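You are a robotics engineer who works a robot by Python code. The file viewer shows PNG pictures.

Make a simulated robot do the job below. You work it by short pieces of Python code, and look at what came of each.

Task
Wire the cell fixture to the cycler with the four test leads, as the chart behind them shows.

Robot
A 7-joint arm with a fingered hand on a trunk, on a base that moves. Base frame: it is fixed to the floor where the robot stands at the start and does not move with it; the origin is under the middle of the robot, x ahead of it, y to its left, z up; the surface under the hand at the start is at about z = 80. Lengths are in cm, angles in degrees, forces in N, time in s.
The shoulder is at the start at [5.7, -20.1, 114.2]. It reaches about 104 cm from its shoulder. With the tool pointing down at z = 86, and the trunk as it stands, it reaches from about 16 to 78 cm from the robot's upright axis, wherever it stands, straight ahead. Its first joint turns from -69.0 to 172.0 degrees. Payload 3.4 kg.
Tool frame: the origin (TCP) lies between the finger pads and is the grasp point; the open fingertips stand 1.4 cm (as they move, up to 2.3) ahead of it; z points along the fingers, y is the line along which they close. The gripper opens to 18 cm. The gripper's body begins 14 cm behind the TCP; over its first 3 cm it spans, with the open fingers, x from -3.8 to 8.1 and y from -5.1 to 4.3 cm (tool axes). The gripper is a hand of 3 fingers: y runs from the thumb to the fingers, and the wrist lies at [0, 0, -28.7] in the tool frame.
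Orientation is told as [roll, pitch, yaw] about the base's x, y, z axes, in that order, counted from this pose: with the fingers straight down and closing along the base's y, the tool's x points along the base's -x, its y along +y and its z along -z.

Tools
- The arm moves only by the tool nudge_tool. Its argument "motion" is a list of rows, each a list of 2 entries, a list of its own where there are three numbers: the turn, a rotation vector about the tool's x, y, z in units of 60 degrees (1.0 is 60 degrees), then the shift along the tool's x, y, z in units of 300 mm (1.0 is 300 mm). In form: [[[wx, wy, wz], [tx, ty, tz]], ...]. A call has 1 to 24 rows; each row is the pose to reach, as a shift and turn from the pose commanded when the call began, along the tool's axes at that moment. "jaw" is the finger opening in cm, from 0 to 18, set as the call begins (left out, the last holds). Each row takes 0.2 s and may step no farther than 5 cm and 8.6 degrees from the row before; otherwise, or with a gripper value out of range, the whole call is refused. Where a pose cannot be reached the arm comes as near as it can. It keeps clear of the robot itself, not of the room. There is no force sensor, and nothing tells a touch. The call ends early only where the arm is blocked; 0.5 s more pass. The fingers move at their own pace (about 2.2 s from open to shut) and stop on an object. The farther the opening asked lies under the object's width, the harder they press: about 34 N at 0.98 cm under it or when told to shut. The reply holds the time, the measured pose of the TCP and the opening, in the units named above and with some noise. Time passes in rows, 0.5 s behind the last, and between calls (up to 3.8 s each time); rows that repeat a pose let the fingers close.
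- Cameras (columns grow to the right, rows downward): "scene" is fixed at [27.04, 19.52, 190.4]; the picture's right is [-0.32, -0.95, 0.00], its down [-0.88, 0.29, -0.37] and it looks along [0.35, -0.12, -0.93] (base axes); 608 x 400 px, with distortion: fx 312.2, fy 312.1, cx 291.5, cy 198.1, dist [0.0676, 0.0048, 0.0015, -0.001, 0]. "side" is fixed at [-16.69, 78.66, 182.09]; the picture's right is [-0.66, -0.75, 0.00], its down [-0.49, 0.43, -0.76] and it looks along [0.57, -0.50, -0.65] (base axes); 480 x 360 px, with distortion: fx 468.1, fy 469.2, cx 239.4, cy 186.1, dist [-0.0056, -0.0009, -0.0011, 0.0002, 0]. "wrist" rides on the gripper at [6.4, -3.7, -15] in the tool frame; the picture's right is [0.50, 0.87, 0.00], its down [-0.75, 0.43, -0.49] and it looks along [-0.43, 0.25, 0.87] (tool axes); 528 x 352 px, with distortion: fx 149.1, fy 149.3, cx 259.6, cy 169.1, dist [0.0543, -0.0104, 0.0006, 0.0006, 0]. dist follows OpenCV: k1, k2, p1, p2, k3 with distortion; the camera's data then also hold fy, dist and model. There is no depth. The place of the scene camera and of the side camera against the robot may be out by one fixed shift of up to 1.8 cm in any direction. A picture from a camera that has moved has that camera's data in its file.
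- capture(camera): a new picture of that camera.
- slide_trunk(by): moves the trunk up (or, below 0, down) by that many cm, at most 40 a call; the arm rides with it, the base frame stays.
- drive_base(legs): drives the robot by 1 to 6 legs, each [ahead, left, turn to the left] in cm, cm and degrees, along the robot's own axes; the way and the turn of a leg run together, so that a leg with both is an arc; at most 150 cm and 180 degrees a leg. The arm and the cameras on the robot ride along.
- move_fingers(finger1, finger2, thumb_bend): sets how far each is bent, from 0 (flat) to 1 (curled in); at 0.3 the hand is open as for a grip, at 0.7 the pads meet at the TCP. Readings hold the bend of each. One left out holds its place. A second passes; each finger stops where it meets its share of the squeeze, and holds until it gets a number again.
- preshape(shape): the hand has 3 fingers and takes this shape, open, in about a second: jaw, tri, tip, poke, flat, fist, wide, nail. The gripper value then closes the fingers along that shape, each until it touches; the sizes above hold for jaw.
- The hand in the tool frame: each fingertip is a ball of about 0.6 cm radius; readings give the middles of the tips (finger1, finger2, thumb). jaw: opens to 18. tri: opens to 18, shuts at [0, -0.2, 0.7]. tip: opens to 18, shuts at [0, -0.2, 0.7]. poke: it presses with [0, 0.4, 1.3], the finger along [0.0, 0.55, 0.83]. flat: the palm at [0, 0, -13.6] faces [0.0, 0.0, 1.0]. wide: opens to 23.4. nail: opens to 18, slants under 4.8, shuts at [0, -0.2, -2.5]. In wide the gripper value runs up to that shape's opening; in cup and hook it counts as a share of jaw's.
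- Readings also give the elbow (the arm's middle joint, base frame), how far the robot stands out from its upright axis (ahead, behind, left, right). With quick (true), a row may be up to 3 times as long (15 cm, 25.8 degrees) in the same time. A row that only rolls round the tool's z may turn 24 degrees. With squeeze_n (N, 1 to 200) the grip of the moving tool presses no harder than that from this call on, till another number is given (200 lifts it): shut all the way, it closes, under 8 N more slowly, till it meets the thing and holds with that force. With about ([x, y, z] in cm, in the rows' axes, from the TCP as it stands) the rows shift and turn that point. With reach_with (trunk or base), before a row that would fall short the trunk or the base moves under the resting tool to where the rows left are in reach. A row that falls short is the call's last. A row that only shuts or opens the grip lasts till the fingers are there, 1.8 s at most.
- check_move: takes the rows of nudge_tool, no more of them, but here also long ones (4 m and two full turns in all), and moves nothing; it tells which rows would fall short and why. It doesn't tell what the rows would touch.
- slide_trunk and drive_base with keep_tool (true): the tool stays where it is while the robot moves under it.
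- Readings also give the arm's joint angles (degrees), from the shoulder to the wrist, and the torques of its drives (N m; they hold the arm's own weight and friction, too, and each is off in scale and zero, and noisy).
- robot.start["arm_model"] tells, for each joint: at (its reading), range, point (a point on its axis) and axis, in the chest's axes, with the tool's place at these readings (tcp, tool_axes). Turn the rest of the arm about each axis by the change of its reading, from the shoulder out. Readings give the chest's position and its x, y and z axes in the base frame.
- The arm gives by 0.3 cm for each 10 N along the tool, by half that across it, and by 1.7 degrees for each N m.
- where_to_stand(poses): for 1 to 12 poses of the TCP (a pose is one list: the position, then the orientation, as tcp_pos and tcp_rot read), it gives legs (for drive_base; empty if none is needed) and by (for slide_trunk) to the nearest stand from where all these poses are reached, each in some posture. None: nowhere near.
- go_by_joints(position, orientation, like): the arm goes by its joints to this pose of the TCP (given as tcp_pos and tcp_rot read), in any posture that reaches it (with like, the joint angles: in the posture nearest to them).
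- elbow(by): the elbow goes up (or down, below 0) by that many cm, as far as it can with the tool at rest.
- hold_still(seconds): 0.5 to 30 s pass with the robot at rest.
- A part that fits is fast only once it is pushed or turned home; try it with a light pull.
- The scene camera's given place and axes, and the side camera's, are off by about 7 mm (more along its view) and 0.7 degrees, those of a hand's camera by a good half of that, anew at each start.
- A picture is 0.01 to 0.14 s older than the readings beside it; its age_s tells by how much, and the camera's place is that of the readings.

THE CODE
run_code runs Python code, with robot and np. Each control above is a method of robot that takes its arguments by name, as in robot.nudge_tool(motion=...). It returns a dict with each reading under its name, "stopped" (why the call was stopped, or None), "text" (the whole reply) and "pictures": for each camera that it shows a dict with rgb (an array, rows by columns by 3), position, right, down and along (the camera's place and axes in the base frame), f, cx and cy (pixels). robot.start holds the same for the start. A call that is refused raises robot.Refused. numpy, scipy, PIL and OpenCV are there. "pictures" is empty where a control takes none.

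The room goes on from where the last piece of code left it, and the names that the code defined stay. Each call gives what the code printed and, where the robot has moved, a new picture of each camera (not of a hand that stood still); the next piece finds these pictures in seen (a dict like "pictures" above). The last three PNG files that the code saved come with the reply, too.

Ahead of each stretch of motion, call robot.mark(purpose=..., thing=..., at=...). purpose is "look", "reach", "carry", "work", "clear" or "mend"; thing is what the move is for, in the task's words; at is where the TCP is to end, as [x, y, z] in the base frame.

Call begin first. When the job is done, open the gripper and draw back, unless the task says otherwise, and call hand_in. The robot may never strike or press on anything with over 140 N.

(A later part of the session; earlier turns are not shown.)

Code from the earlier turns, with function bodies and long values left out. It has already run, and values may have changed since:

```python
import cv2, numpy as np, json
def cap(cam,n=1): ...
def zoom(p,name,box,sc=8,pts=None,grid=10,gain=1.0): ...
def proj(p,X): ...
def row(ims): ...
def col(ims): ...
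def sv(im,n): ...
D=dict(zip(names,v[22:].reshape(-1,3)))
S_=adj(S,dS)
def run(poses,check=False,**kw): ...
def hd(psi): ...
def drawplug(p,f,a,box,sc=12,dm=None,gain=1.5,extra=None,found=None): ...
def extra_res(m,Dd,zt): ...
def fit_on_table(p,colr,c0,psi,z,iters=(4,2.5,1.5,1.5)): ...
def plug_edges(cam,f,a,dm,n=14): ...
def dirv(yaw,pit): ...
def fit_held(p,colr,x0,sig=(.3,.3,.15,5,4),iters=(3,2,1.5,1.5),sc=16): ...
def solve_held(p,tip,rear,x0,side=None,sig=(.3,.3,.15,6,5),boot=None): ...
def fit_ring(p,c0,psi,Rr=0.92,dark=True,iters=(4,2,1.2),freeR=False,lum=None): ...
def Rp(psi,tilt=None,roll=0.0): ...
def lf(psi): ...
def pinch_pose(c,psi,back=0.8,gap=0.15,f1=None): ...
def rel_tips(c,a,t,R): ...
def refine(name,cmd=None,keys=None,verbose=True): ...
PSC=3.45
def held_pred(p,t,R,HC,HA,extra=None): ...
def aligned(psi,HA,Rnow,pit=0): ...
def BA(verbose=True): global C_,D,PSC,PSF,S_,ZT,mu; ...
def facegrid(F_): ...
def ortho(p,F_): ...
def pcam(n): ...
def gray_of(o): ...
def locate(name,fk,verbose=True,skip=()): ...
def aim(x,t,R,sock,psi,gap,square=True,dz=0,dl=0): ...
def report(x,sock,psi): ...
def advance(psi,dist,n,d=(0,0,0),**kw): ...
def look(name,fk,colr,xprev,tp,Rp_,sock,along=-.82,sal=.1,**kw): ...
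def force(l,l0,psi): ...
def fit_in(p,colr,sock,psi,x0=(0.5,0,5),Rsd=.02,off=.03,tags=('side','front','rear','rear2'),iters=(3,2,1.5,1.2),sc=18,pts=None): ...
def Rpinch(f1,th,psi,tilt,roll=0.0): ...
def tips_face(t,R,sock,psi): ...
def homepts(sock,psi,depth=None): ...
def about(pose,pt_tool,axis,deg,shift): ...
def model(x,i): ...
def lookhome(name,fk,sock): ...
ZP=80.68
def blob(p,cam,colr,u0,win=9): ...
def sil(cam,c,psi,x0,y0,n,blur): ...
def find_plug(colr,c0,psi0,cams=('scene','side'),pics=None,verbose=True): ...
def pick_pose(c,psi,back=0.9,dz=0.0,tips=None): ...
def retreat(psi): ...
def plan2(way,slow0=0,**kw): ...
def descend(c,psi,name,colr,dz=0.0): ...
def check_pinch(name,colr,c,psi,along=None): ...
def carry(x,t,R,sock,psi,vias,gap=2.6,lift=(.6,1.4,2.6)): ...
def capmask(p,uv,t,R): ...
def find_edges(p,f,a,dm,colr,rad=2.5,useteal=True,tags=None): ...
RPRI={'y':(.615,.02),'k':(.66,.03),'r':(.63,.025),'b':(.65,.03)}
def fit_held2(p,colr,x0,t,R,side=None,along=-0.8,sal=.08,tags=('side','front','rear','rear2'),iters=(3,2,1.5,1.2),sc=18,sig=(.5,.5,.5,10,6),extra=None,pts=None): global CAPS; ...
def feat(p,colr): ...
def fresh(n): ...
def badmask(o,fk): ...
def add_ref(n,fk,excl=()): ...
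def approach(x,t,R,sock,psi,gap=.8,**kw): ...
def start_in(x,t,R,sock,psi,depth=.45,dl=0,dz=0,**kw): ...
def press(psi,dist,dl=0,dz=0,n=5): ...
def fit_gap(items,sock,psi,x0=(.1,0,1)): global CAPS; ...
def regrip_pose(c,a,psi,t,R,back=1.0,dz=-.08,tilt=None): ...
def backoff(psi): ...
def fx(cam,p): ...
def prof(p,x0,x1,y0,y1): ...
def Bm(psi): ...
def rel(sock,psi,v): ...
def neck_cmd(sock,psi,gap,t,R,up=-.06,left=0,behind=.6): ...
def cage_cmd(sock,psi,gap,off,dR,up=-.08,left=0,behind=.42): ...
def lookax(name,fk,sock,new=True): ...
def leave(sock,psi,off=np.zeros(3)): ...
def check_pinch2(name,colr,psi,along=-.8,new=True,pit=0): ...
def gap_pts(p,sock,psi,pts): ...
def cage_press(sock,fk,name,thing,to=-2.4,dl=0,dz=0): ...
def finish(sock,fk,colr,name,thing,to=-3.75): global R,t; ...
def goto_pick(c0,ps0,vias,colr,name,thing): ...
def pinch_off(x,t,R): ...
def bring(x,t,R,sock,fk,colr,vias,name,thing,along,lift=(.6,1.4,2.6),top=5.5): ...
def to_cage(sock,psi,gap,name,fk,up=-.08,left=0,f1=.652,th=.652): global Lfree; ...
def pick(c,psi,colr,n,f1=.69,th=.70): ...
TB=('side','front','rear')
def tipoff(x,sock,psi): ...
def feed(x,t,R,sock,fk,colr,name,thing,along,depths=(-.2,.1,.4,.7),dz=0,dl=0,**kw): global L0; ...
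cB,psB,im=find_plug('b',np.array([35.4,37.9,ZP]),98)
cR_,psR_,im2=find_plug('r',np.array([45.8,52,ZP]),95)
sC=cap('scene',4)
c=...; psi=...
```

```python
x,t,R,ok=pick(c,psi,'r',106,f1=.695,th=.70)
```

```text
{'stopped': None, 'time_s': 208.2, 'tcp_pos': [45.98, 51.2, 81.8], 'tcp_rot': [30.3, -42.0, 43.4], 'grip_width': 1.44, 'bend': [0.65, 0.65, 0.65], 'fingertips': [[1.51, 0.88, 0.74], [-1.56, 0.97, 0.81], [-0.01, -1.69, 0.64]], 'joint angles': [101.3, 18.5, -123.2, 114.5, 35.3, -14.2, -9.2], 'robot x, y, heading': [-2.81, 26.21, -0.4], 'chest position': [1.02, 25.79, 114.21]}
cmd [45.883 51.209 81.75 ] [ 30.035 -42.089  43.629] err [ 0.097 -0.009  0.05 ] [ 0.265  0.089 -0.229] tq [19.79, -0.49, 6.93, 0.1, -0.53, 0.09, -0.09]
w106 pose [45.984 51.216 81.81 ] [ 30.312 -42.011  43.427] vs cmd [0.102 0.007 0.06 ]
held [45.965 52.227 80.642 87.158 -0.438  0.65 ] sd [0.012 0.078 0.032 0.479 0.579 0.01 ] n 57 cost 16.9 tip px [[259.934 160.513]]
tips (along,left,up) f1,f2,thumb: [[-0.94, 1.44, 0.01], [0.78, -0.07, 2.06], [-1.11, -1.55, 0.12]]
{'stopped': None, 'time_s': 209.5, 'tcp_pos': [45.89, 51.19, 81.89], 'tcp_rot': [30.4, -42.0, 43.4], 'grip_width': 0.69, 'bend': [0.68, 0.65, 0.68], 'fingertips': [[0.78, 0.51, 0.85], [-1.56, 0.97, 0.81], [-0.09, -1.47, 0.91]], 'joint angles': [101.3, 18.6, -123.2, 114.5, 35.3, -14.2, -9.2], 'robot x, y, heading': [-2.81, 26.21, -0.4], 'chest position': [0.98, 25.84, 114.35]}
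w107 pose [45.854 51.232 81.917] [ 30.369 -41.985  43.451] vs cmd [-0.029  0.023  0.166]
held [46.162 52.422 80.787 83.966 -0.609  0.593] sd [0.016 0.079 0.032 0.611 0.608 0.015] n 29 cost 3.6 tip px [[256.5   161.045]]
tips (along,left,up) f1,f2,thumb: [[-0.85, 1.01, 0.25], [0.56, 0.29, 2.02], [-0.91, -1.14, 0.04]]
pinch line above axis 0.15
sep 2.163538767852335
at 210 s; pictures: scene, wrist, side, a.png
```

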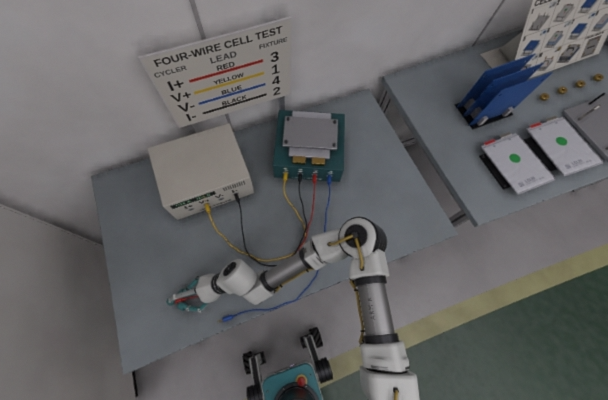

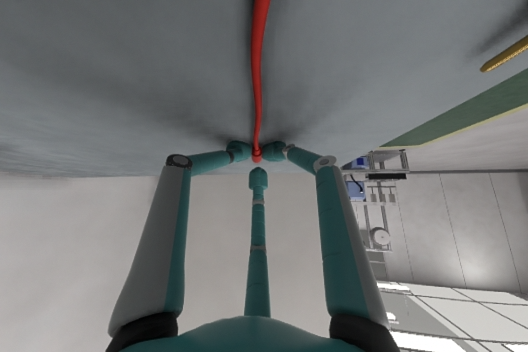

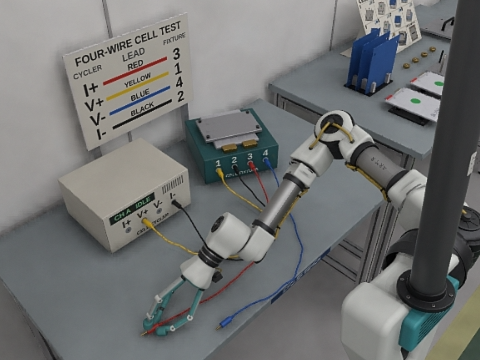

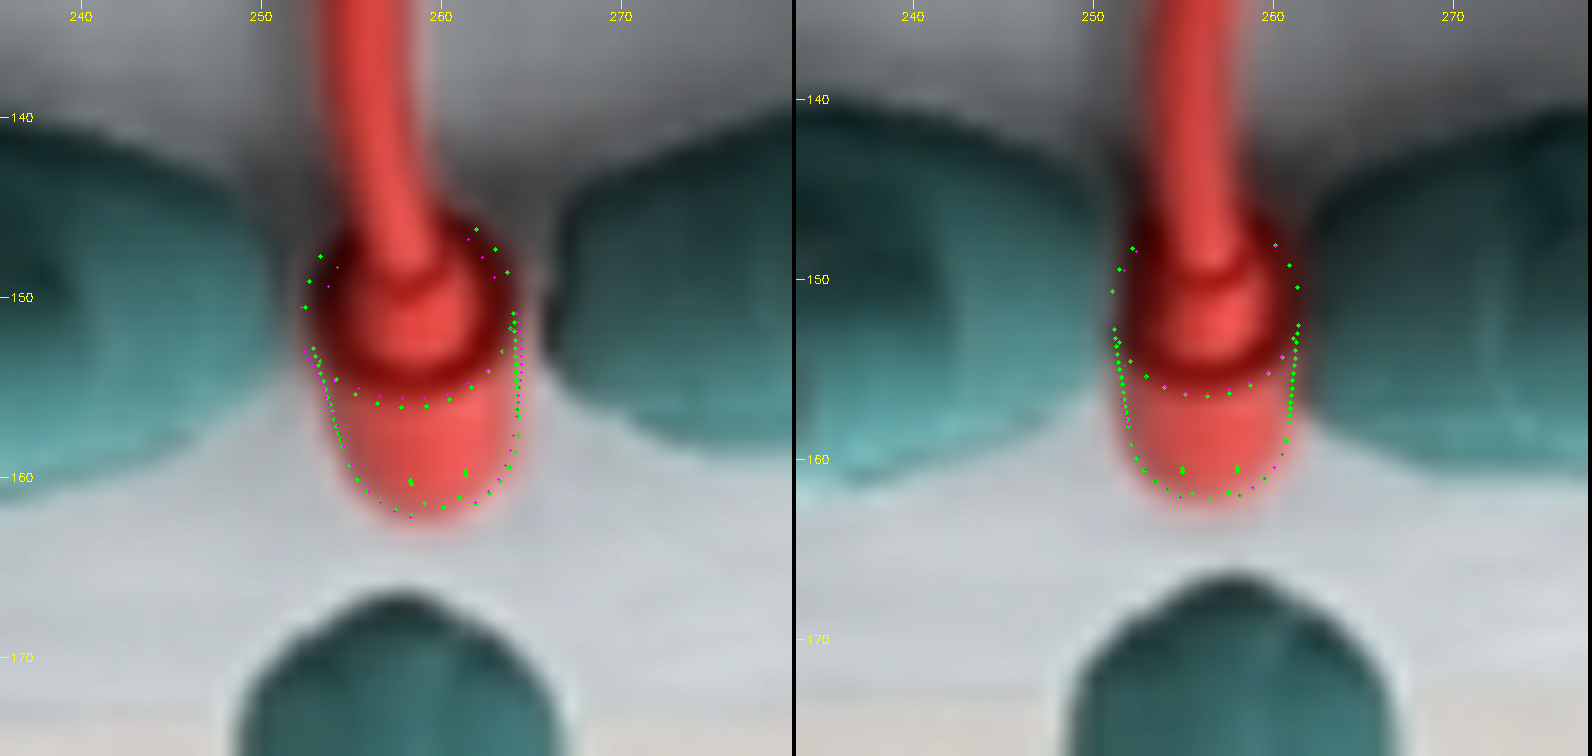

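```python
RPRI['r']=(.64,.015)
x,t,R,p=bring(x,t,R,'I+','C','r',[([54,48,88.5],54),([61.5,42.3,88],18)],'w108','red test lead',-.85);pinch_off(x,t,R)
```

```text
17
every row is in reach
fingertips at the last pose, as now bent (base frame): [[67.7, 41.6, 85.7], [69.2, 40.9, 87.5], [67.8, 39.4, 85.5]]
{'stopped': None, 'time_s': 213.4, 'tcp_pos': [67.49, 40.93, 86.62], 'tcp_rot': [31.0, -42.2, -37.9], 'grip_width': 0.74, 'bend': [0.69, 0.65, 0.67], 'fingertips': [[0.8, 0.32, 0.76], [-1.56, 0.97, 0.81], [-0.07, -1.81, 0.92]], 'joint angles': [92.5, 8.0, -106.3, 101.8, 30.1, -81.4, 42.5], 'robot x, y, heading': [-2.81, 26.21, -0.4], 'chest position': [1.14, 25.79, 114.18]}
cmd [67.423 40.732 86.65 ] [ 30.905 -42.447 -37.569] err [ 0.067  0.198 -0.03 ] [ 0.095  0.247 -0.331] tq [22.97, -1.55, 8.86, 0.14, -1.26, 0.04, -0.02]
w108 pose [67.425 41.009 86.587] [ 30.995 -42.234 -37.905] vs cmd [ 0.002  0.277 -0.063]
w108 located [67.371 40.983 86.529] d [-0.054 -0.026 -0.058  0.022  0.011 -0.004] n 38 rms 0.04 vs cmd [-0.052  0.251 -0.121]
held [68.496 40.636 85.351  5.503  2.567  0.591] sd [0.106 0.014 0.039 0.725 0.677 0.017] n 32 cost 8.6 tip px [[255.895 161.496]]
tips (along,left,up) f1,f2,thumb: [[-0.81, 1.12, 0.32], [0.8, 0.48, 2.05], [-0.95, -1.16, -0.01]]
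TIP vs socket: along -2.77 left 0.15 up 0.06  yaw 2.2 pitch 2.6
in tool [-0.024 -0.472  1.597] before [-0.019 -0.215  1.656]
pinch line above axis 0.16
at 213 s; pictures: scene, wrist, side, a.png
```

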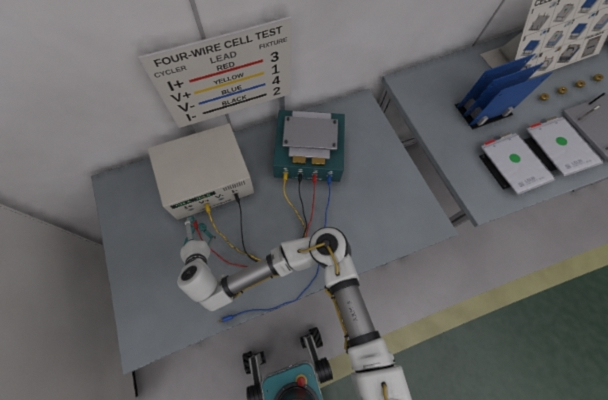

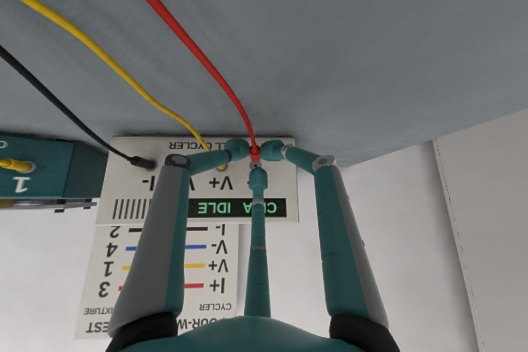

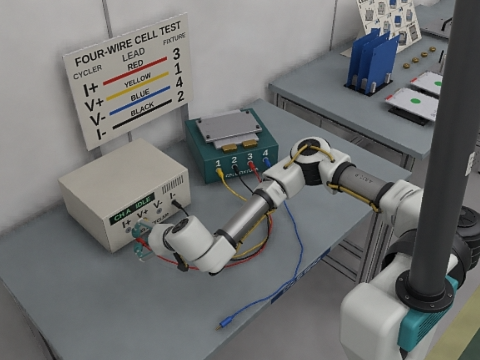

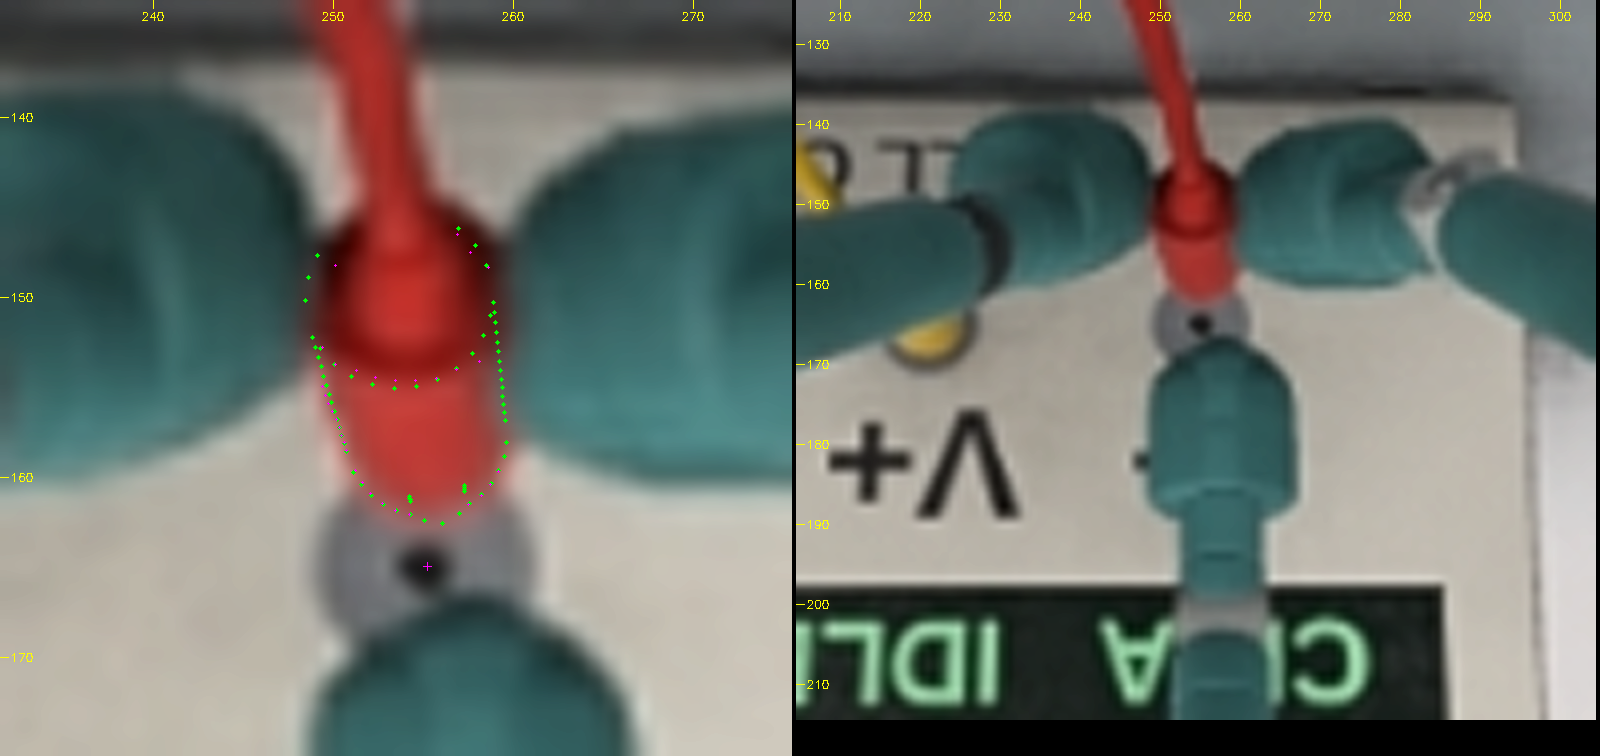

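```python
x,im=fit_held2(p,'r',x[:5],t,R,along=-.85,sal=.1,tags=TB,iters=(2,1.5,1.2));report(x,'I+',PSC)
r=approach(x,t,R,'I+',PSC,gap=.5)
x,t,R,p=look('w109','C','r',x,t,R,'I+',along=-.85,sal=.1,iters=(2,1.5,1.2),tags=TB)
```

```text
held [68.468 40.658 85.288  5.092  2.655  0.639] sd [0.099 0.018 0.034 0.849 0.639 0.014] n 27 cost 2.4 tip px [[255.891 161.061]]
tips (along,left,up) f1,f2,thumb: [[-0.79, 1.09, 0.38], [0.83, 0.46, 2.11], [-0.91, -1.19, 0.06]]
TIP vs socket: along -2.79 left 0.15 up 0.01  yaw 1.8 pitch 2.7
{'stopped': None, 'time_s': 214.7, 'tcp_pos': [69.7, 41.01, 86.97], 'tcp_rot': [28.5, -40.3, -37.9], 'grip_width': 0.87, 'bend': [0.68, 0.65, 0.68], 'fingertips': [[0.91, 0.67, 0.92], [-1.56, 0.97, 0.81], [0.03, -1.61, 0.98]], 'joint angles': [92.9, 6.5, -104.3, 96.2, 34.8, -79.7, 39.1], 'robot x, y, heading': [-2.81, 26.21, -0.4], 'chest position': [1.13, 25.78, 114.19]}
cmd [69.779 40.853 86.843] [ 28.54 -40.47 -37.79] err [-0.079  0.157  0.127] [-0.04  0.17 -0.11] tq [23.65, -1.26, 9.18, -0.12, -1.23, 0.01, -0.05]
w109 pose [69.768 41.002 86.922] [ 28.562 -40.349 -37.949] vs cmd [-0.011  0.148  0.079]
w109 located [69.773 40.955 86.748] d [ 0.005 -0.046 -0.174  0.013  0.027 -0.025] n 43 rms 0.06 vs cmd [-0.006  0.102 -0.095]
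held [70.918 40.821 85.461  5.546  3.235  0.636] sd [0.099 0.012 0.038 0.634 0.625 0.011] n 32 cost 1.1 tip px [[258.283 162.515]]
tips (along,left,up) f1,f2,thumb: [[-0.67, 1.25, 0.36], [0.82, 0.21, 2.06], [-1.03, -1.15, 0.08]]
TIP vs socket: along -0.34 left 0.20 up 0.21  yaw 2.2 pitch 3.2
in tool [ 0.082 -0.248  1.708] before [ 0.044 -0.484  1.617]
at 215 s; pictures: scene, wrist, side, a.png
```

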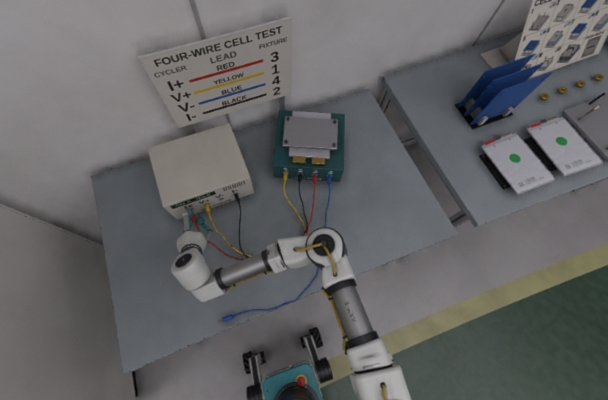

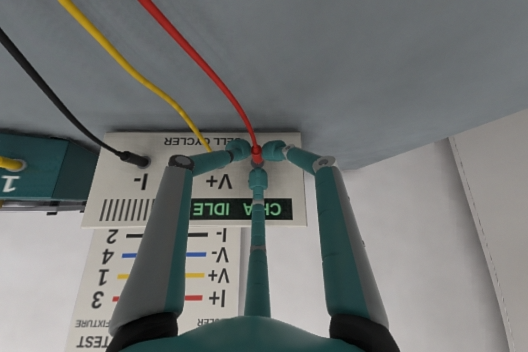

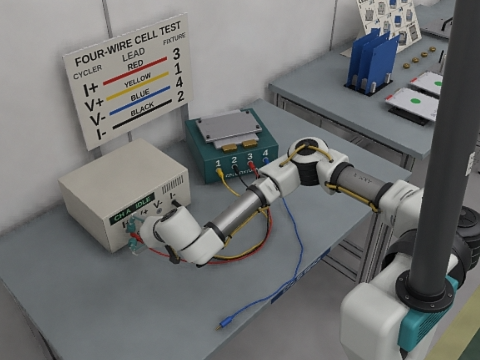

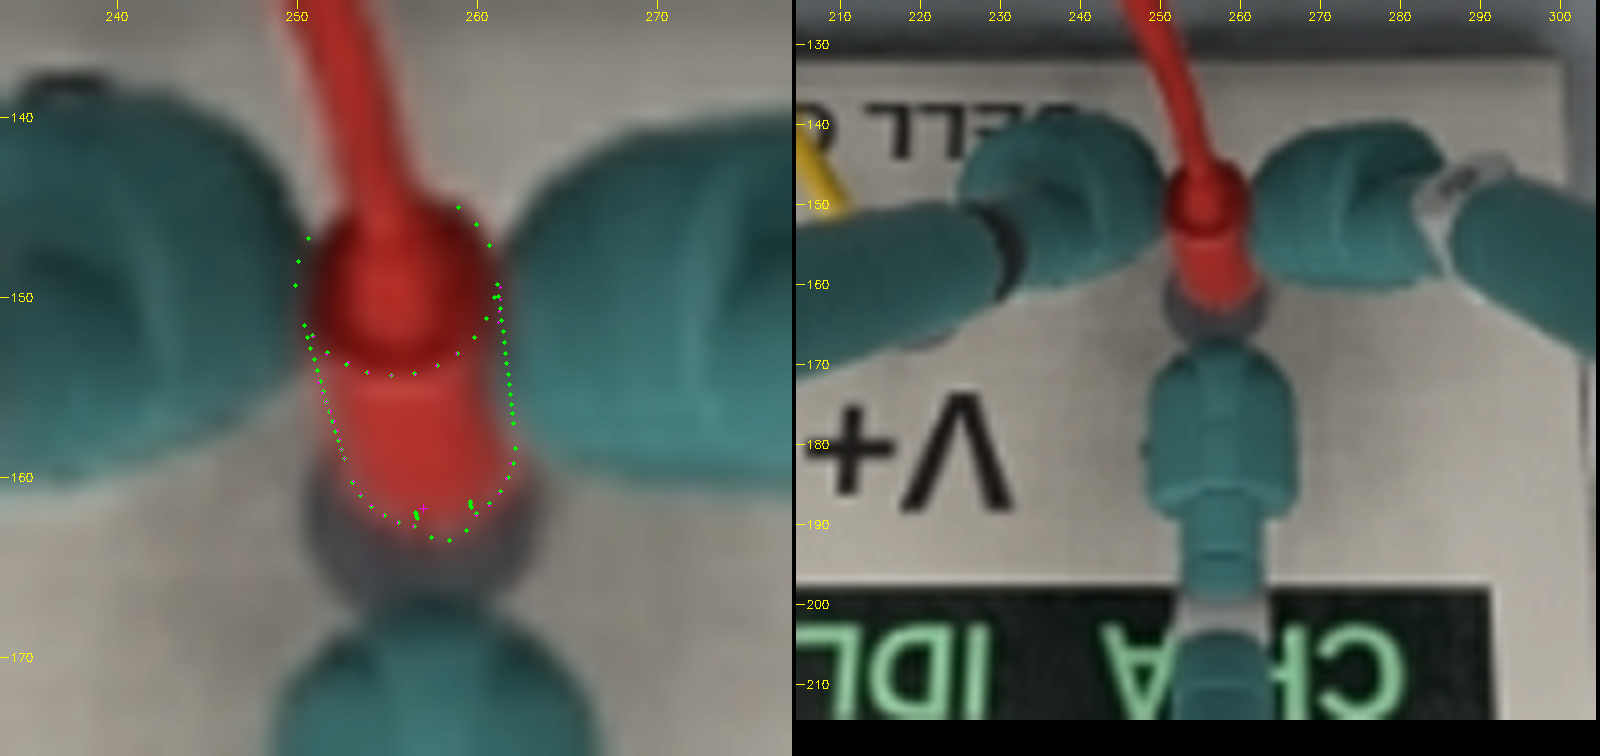

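```python
r=run([aim(x,t,R,'I+',PSC,.3,dl=.02,dz=.03)])
x,t,R,p=look('w110','C','r',x,t,R,'I+',along=-.85,sal=.1,iters=(2,1.5,1.2),tags=TB)
if np.abs(tipoff(x,'I+',PSC)[1:]).max()<.16:
    x,t,R,p=feed(x,t,R,'I+','C','r','w111','red test lead',-.85,depths=(-.1,.15,.45,.75),tags=TB);pinch_off(x,t,R)
    xg,im,c_,a_=fit_gap([(p,'r')],'I+',PSC,x0=(1.2,x[3]-PSC,x[4]));sv(im,'b.png')
```

```text
{'stopped': None, 'time_s': 215.5, 'tcp_pos': [69.82, 40.79, 86.84], 'tcp_rot': [25.8, -38.2, -38.3], 'grip_width': 0.74, 'bend': [0.69, 0.65, 0.69], 'fingertips': [[0.6, 0.41, 0.81], [-1.56, 0.97, 0.81], [-0.06, -1.77, 1.11]], 'joint angles': [93.3, 5.0, -102.6, 93.8, 39.3, -81.1, 37.7], 'robot x, y, heading': [-2.81, 26.21, -0.4], 'chest position': [1.14, 25.79, 114.19]}
cmd [69.896 40.855 86.907] [ 25.72  -38.082 -38.245] err [-0.076 -0.065 -0.067] [ 0.08  -0.118 -0.055] tq [24.02, -1.73, 9.39, -0.24, -1.15, -0.08, -0.09]
w110 pose [69.795 40.875 86.863] [ 25.759 -38.229 -38.292] vs cmd [-0.101  0.02  -0.043]
w110 located [69.862 40.931 86.781] d [ 0.068  0.056 -0.082  0.044  0.018  0.014] n 43 rms 0.05 vs cmd [-0.033  0.076 -0.125]
held [70.979 40.57  85.468  3.31   0.914  0.643] sd [0.099 0.017 0.042 0.833 0.649 0.014] n 28 cost 2.3 tip px [[256.984 163.07 ]]
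tips (along,left,up) f1,f2,thumb: [[-0.71, 1.05, 0.52], [0.81, 0.4, 2.02], [-0.98, -1.16, -0.02]]
TIP vs socket: along -0.29 left -0.18 up 0.09  yaw 0.0 pitch 0.9
in tool [-0.053 -0.377  1.72 ] before [ 0.082 -0.248  1.708]
at 216 s; pictures: scene, wrist, side, a.png
```

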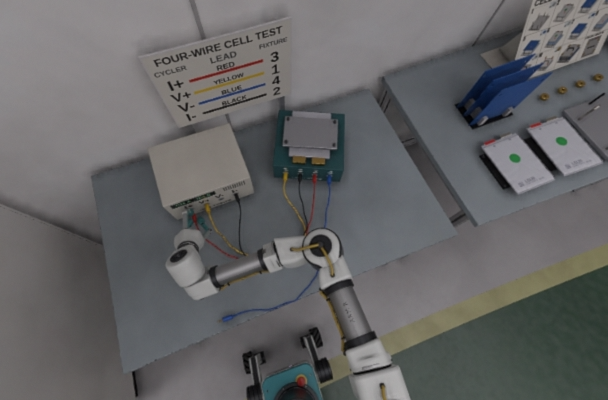

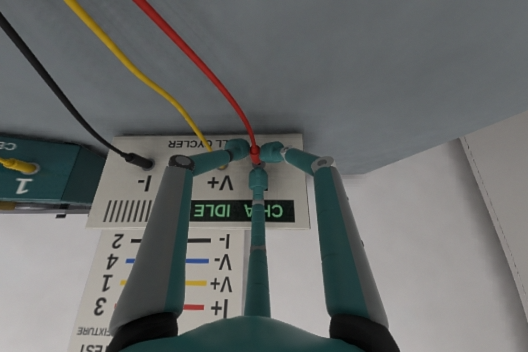

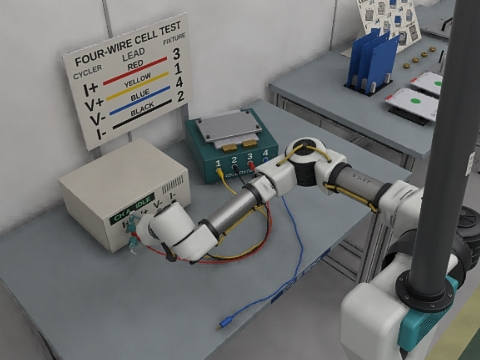

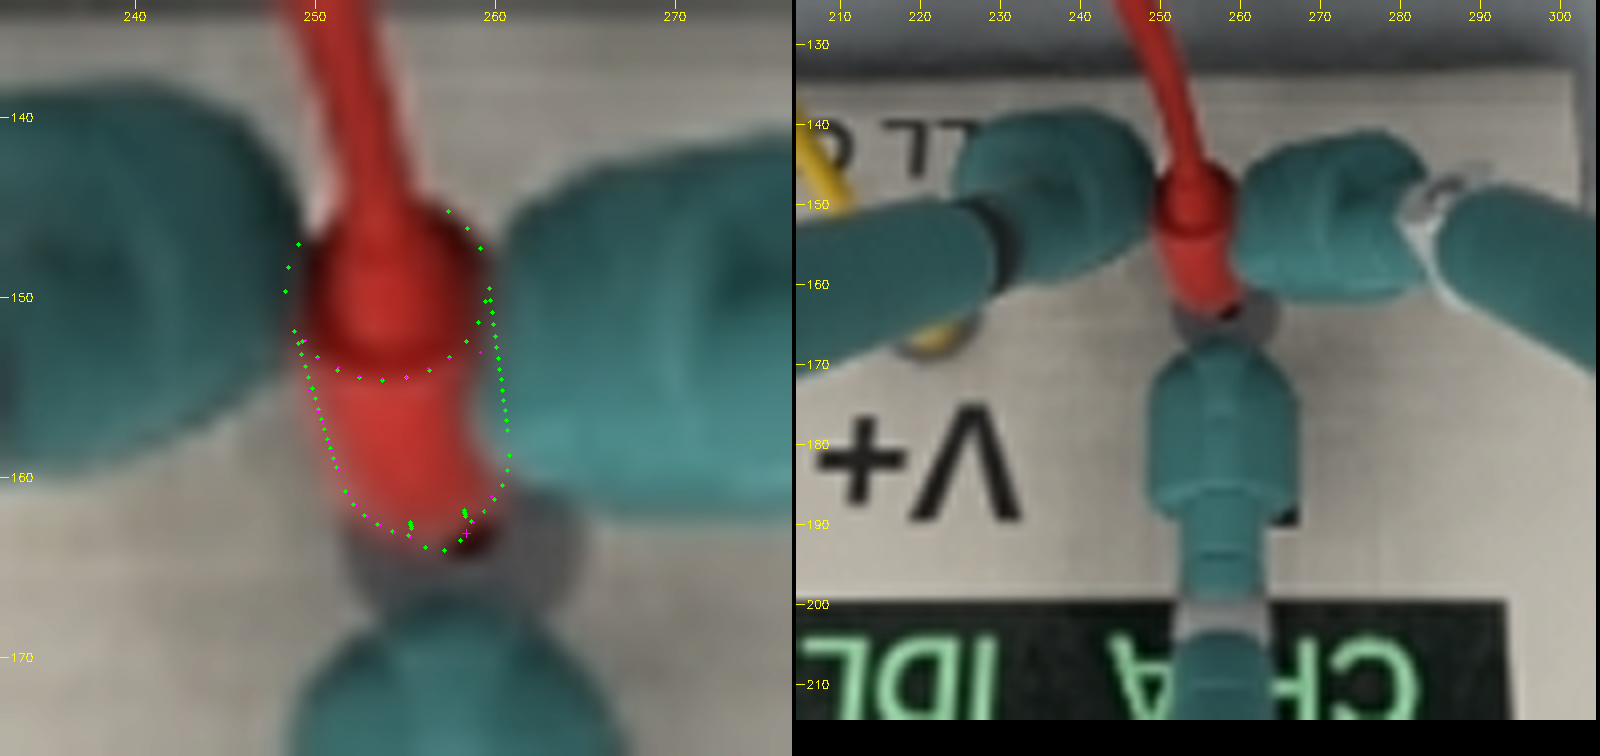

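```python
for i in range(3):
    p0=cap('wrist',2);print(p0['r'].get('time_s'),p0['r'].get('fingertips'),p0['r'].get('bend'))
    F_=feat(p0,'r')[146:153,246:264].mean(0);F_=np.clip(F_,0,None);print('rear x',(F_*np.arange(246,264)).sum()/F_.sum())
x,t,R,p=look('w111','C','r',x,t,R,'I+',along=-.85,sal=.1,iters=(2,1.5,1.2),tags=TB)
```

```text
None None None
rear x 254.19987001826647
None None None
rear x 254.19058460646644
None None None
rear x 254.20382596257045
w111 pose [69.795 40.875 86.863] [ 25.759 -38.229 -38.292] vs cmd [-0.101  0.02  -0.043]
w111 located [69.859 40.93  86.781] d [ 0.064  0.055 -0.082  0.045  0.015  0.023] n 44 rms 0.05 vs cmd [-0.037  0.075 -0.125]
held [70.977 40.568 85.465  3.325  0.831  0.643] sd [0.099 0.017 0.042 0.841 0.65  0.014] n 28 cost 2.3 tip px [[256.978 163.02 ]]
tips (along,left,up) f1,f2,thumb: [[-0.71, 1.05, 0.52], [0.81, 0.4, 2.03], [-0.98, -1.16, -0.02]]
TIP vs socket: along -0.29 left -0.19 up 0.08  yaw 0.0 pitch 0.8
in tool [-0.052 -0.379  1.723] before [-0.053 -0.377  1.72 ]
at 216 s; pictures: a.png
```

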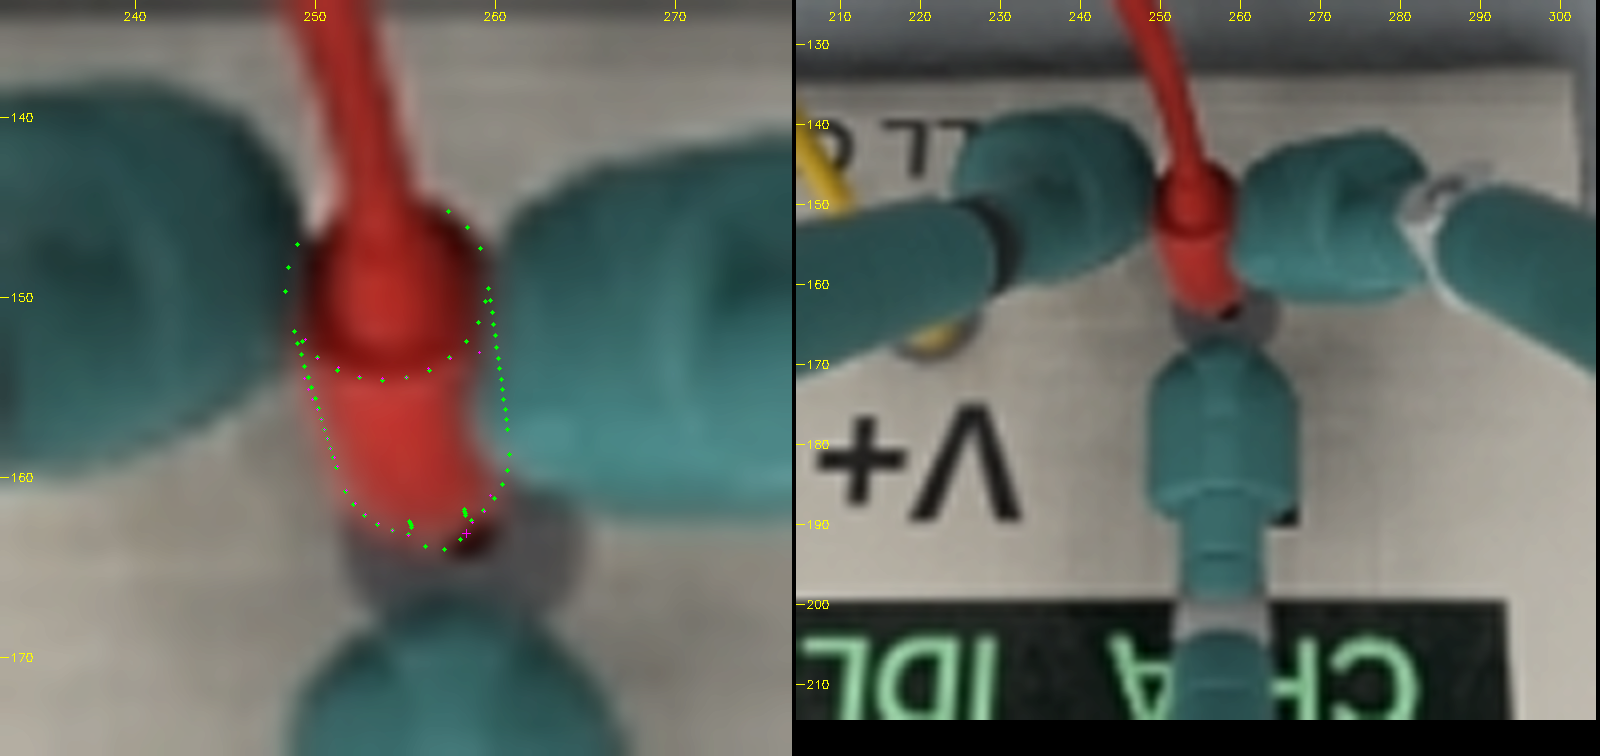

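```python
x,t,R,p=feed(x,t,R,'I+','C','r','w112','red test lead',-.85,depths=(-.25,-.08,.15,.45,.7),dl=-.02,tags=TB);pinch_off(x,t,R)
xg,im,c_,a_=fit_gap([(p,'r')],'I+',PSC,x0=(1.2,x[3]-PSC,x[4]))
sS=cap('side',8);q=fx(S_,sS);u=proj(q,D['I+']-hd(PSC)*2)[0]
sv(row([im,col([drawplug(q,D['I+']-hd(PSC)*g_,hd(PSC),(u[0]-14,u[1]-9,u[0]+14,u[1]+9),20,gain=1.3) for g_ in(1.2,1.78)])]),'b.png')
```

```text
{'stopped': None, 'time_s': 216.9, 'tcp_pos': [70.71, 41.22, 86.83], 'tcp_rot': [25.4, -38.2, -38.2], 'grip_width': 0.73, 'bend': [0.7, 0.65, 0.68], 'fingertips': [[0.66, 0.23, 0.67], [-1.56, 0.97, 0.81], [0.06, -1.75, 1.09]], 'joint angles': [93.2, 4.2, -102.4, 91.6, 39.7, -80.2, 36.6], 'robot x, y, heading': [-2.81, 26.21, -0.4], 'chest position': [1.1, 25.8, 114.19]}
cmd [70.873 41.077 86.827] [ 25.72  -38.082 -38.245] err [-0.163  0.143  0.003] [-0.32  -0.118  0.045] tq [24.32, -0.82, 9.48, -1.59, -1.65, 0.07, -0.13]
hand pushes with (along,left,up) N: [ 4.3  0.6 -0.9]
w112 pose [70.672 41.232 86.871] [ 25.472 -38.198 -38.193] vs cmd [-0.202  0.154  0.043]
w112 located [70.713 41.219 86.74 ] d [ 0.041 -0.013 -0.131  0.082  0.022  0.015] n 44 rms 0.04 vs cmd [-0.161  0.141 -0.088]
held [71.708 40.807 85.382  2.991  2.551  0.641] sd [0.146 0.019 0.058 0.864 0.67  0.014] n 26 cost 1.3 tip px [[256.546 163.216]]
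tips (along,left,up) f1,f2,thumb: [[-0.78, 0.97, 0.59], [0.99, 0.45, 2.03], [-0.93, -1.05, -0.01]]
TIP vs socket: along 0.45 left -0.01 up 0.10  yaw -0.3 pitch 2.6
in tool [ 0.023 -0.473  1.667] before [-0.052 -0.379  1.723]
pinch line above axis 0.29
GAP,yaw,pitch,R,off [ 1.084  0.264  2.772  0.636 -0.008  0.001] sd [0.11  0.513 0.755 0.011 0.019 0.02 ] n 30 cost 3.0
at 217 s; pictures: scene, wrist, side, a.png, b.png
```

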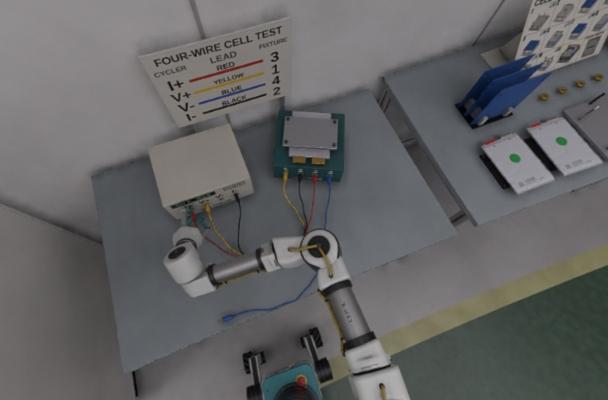

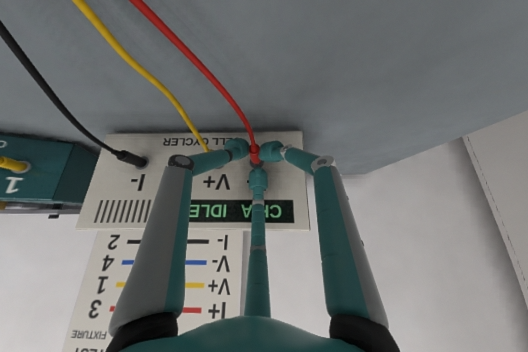

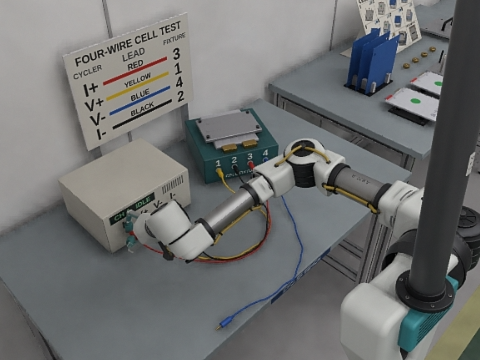

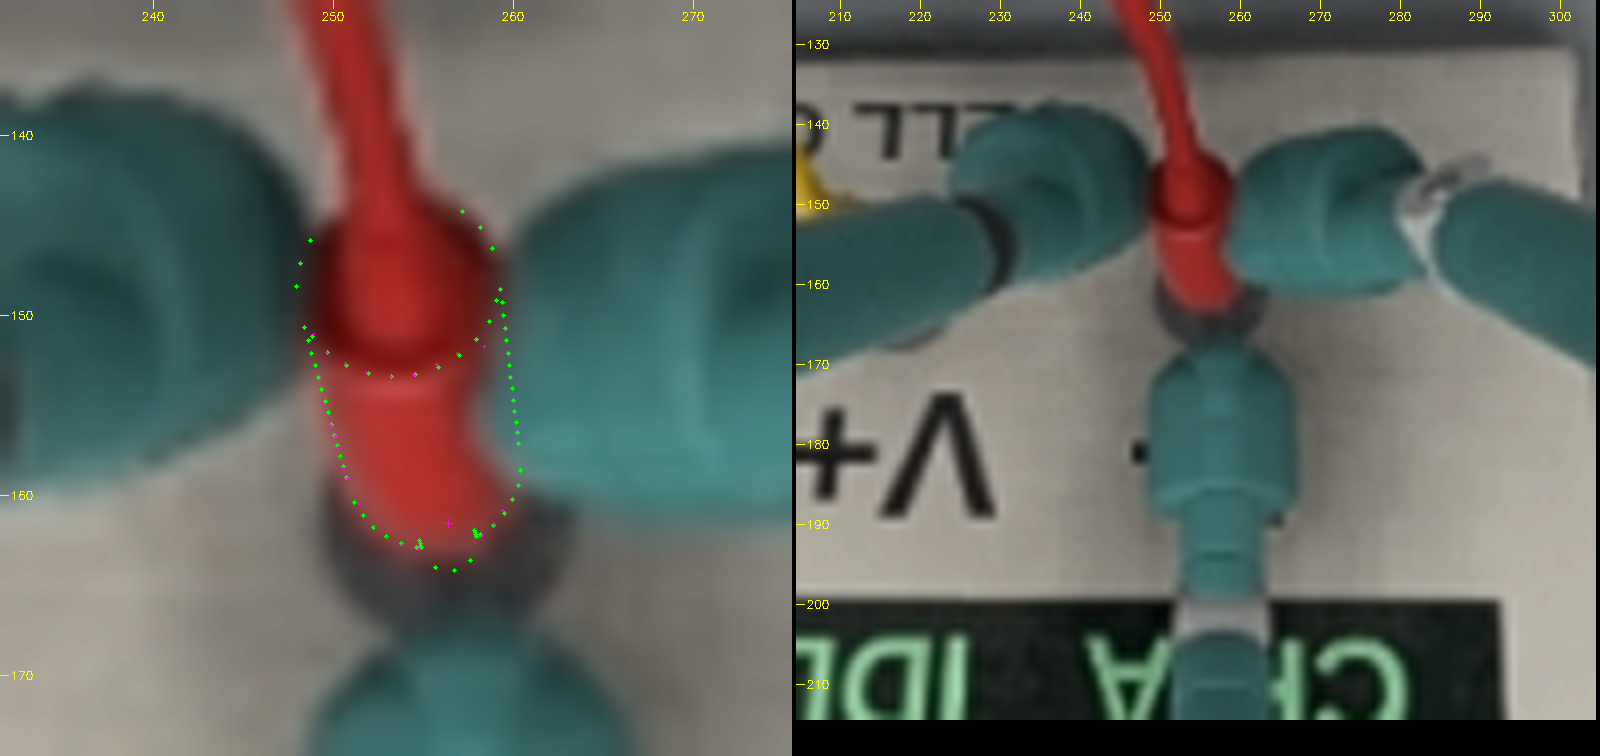

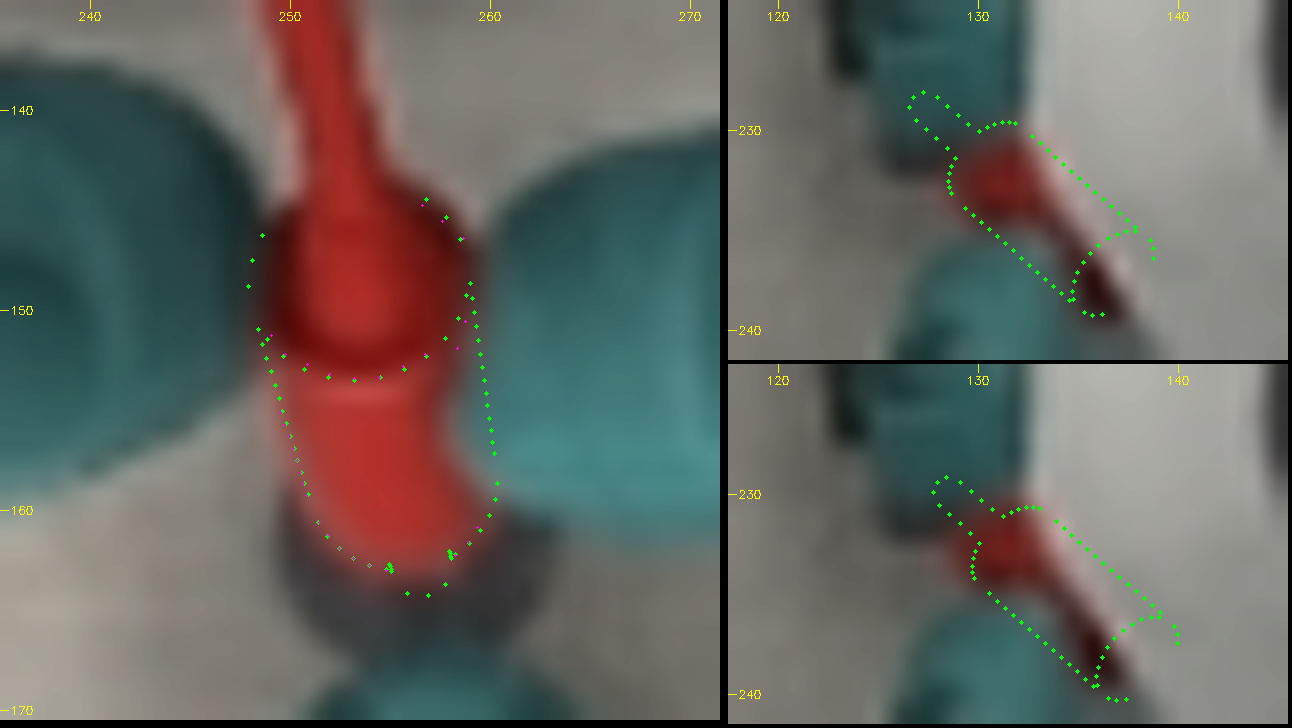

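```python
im,T=to_cage('I+',PSC,1.17,'w113','C',up=-.25,f1=.652,th=.645);sv(im,'a.png')
```

```text
{'stopped': None, 'time_s': 218.5, 'tcp_pos': [70.81, 41.06, 86.64], 'tcp_rot': [25.6, -38.2, -38.1], 'grip_width': 1.8, 'bend': [0.65, 0.65, 0.64], 'fingertips': [[1.55, 0.75, 0.67], [-1.56, 0.97, 0.81], [-0.04, -2.09, 0.77]], 'joint angles': [93.2, 4.2, -102.5, 91.4, 39.6, -80.0, 36.6], 'robot x, y, heading': [-2.81, 26.21, -0.4], 'chest position': [1.14, 25.8, 114.19]}
{'stopped': None, 'time_s': 219.7, 'tcp_pos': [69.34, 40.5, 85.44], 'tcp_rot': [46.6, -52.1, -51.3], 'grip_width': 1.8, 'bend': [0.65, 0.65, 0.64], 'fingertips': [[1.49, 0.77, 0.65], [-1.56, 0.97, 0.81], [0.02, -1.89, 0.62]], 'joint angles': [88.6, 5.9, -114.6, 96.9, 11.6, -83.0, 52.6], 'robot x, y, heading': [-2.81, 26.21, -0.4], 'chest position': [0.98, 25.89, 114.43]}
cmd [69.418 40.676 85.558] [ 46.622 -52.03  -51.074] err [-0.078 -0.176 -0.118] [-0.022 -0.07  -0.226] tq [22.3, -2.25, 8.6, 0.38, -1.02, -0.28, -0.06]
w113 pose [69.391 40.531 85.369] [ 46.684 -52.013 -51.356] vs cmd [-0.027 -0.144 -0.189]
w113 located [69.42  40.674 85.32 ] d [ 0.029  0.143 -0.049  0.046  0.01   0.012] n 42 rms 0.06 vs cmd [ 0.002 -0.002 -0.237]
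tips vs socket [[-4.88, 1.41, -1.22], [-3.61, 0.05, 1.21], [-4.99, -1.63, -1.24]]
centre [-4.53 -0.   -0.39]
at 220 s; pictures: scene, wrist, side, a.png
```

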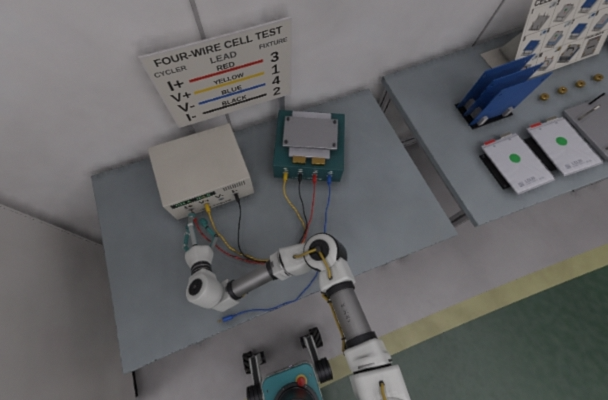

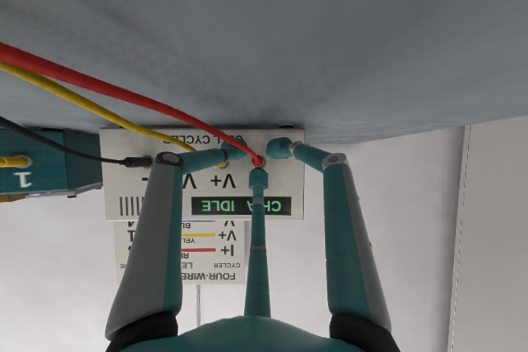

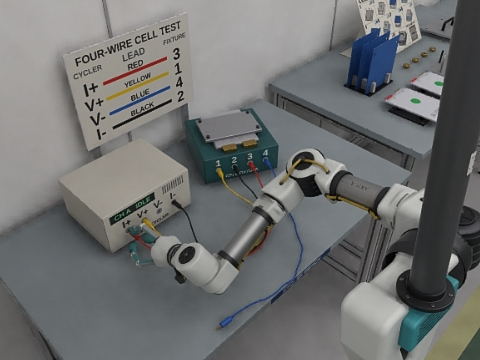

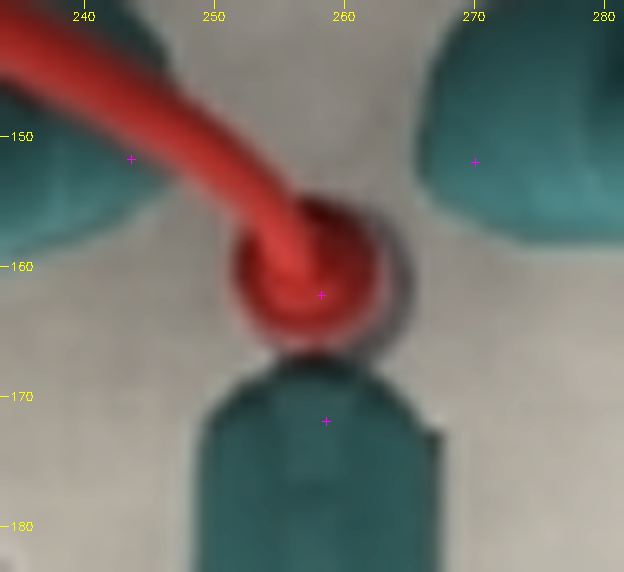

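```python
im2,T=cage_press('I+','C','w114','red test lead',dz=.45,dl=0);sv(row([im,im2]),'a.png')
```

```text
{'stopped': None, 'time_s': 220.9, 'tcp_pos': [69.3, 40.71, 85.57], 'tcp_rot': [47.0, -52.1, -51.5], 'grip_width': 0.0, 'bend': [0.7, 0.67, 0.7], 'fingertips': [[0.38, 0.37, 0.59], [-1.08, 0.71, 0.95], [0.1, -0.93, 0.81]], 'joint angles': [88.5, 5.8, -114.6, 97.0, 11.4, -83.3, 52.7], 'robot x, y, heading': [-2.82, 26.21, -0.4], 'chest position': [0.92, 25.91, 114.41]}
hand pushes with (along,left,up) N: [ 2.8  0.5 -2.9]
{'stopped': None, 'time_s': 222.5, 'tcp_pos': [70.71, 40.99, 85.82], 'tcp_rot': [46.2, -51.7, -50.8], 'grip_width': 0.0, 'bend': [0.71, 0.68, 0.69], 'fingertips': [[0.38, 0.19, 0.4], [-0.95, 0.52, 0.69], [0.02, -1.04, 0.77]], 'joint angles': [88.7, 5.5, -113.7, 94.4, 12.5, -80.6, 51.1], 'robot x, y, heading': [-2.82, 26.21, -0.4], 'chest position': [0.76, 25.86, 114.41]}
cmd [71.545 40.799 86.008] [ 46.622 -52.03  -51.074] err [-0.835  0.191 -0.188] [-0.422  0.33   0.274] tq [27.6, 3.47, 10.45, -5.96, -2.18, -0.63, -0.14]
hand pushes with (along,left,up) N: [18.4  1.2  0. ]
w114 pose [70.686 41.041 85.819] [ 46.215 -51.717 -50.747] vs cmd [-0.859  0.242 -0.188]
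w114 located [70.721 41.017 85.754] d [ 0.036 -0.024 -0.066  0.005  0.016 -0.031] n 35 rms 0.04 vs cmd [-0.823  0.218 -0.254]
tips vs socket [[-3.53, 0.62, -0.06], [-2.71, 0.24, 1.0], [-3.35, -0.63, -0.49]]
centre [-3.21  0.27  0.04]
at 223 s; pictures: scene, wrist, side, a.png
```

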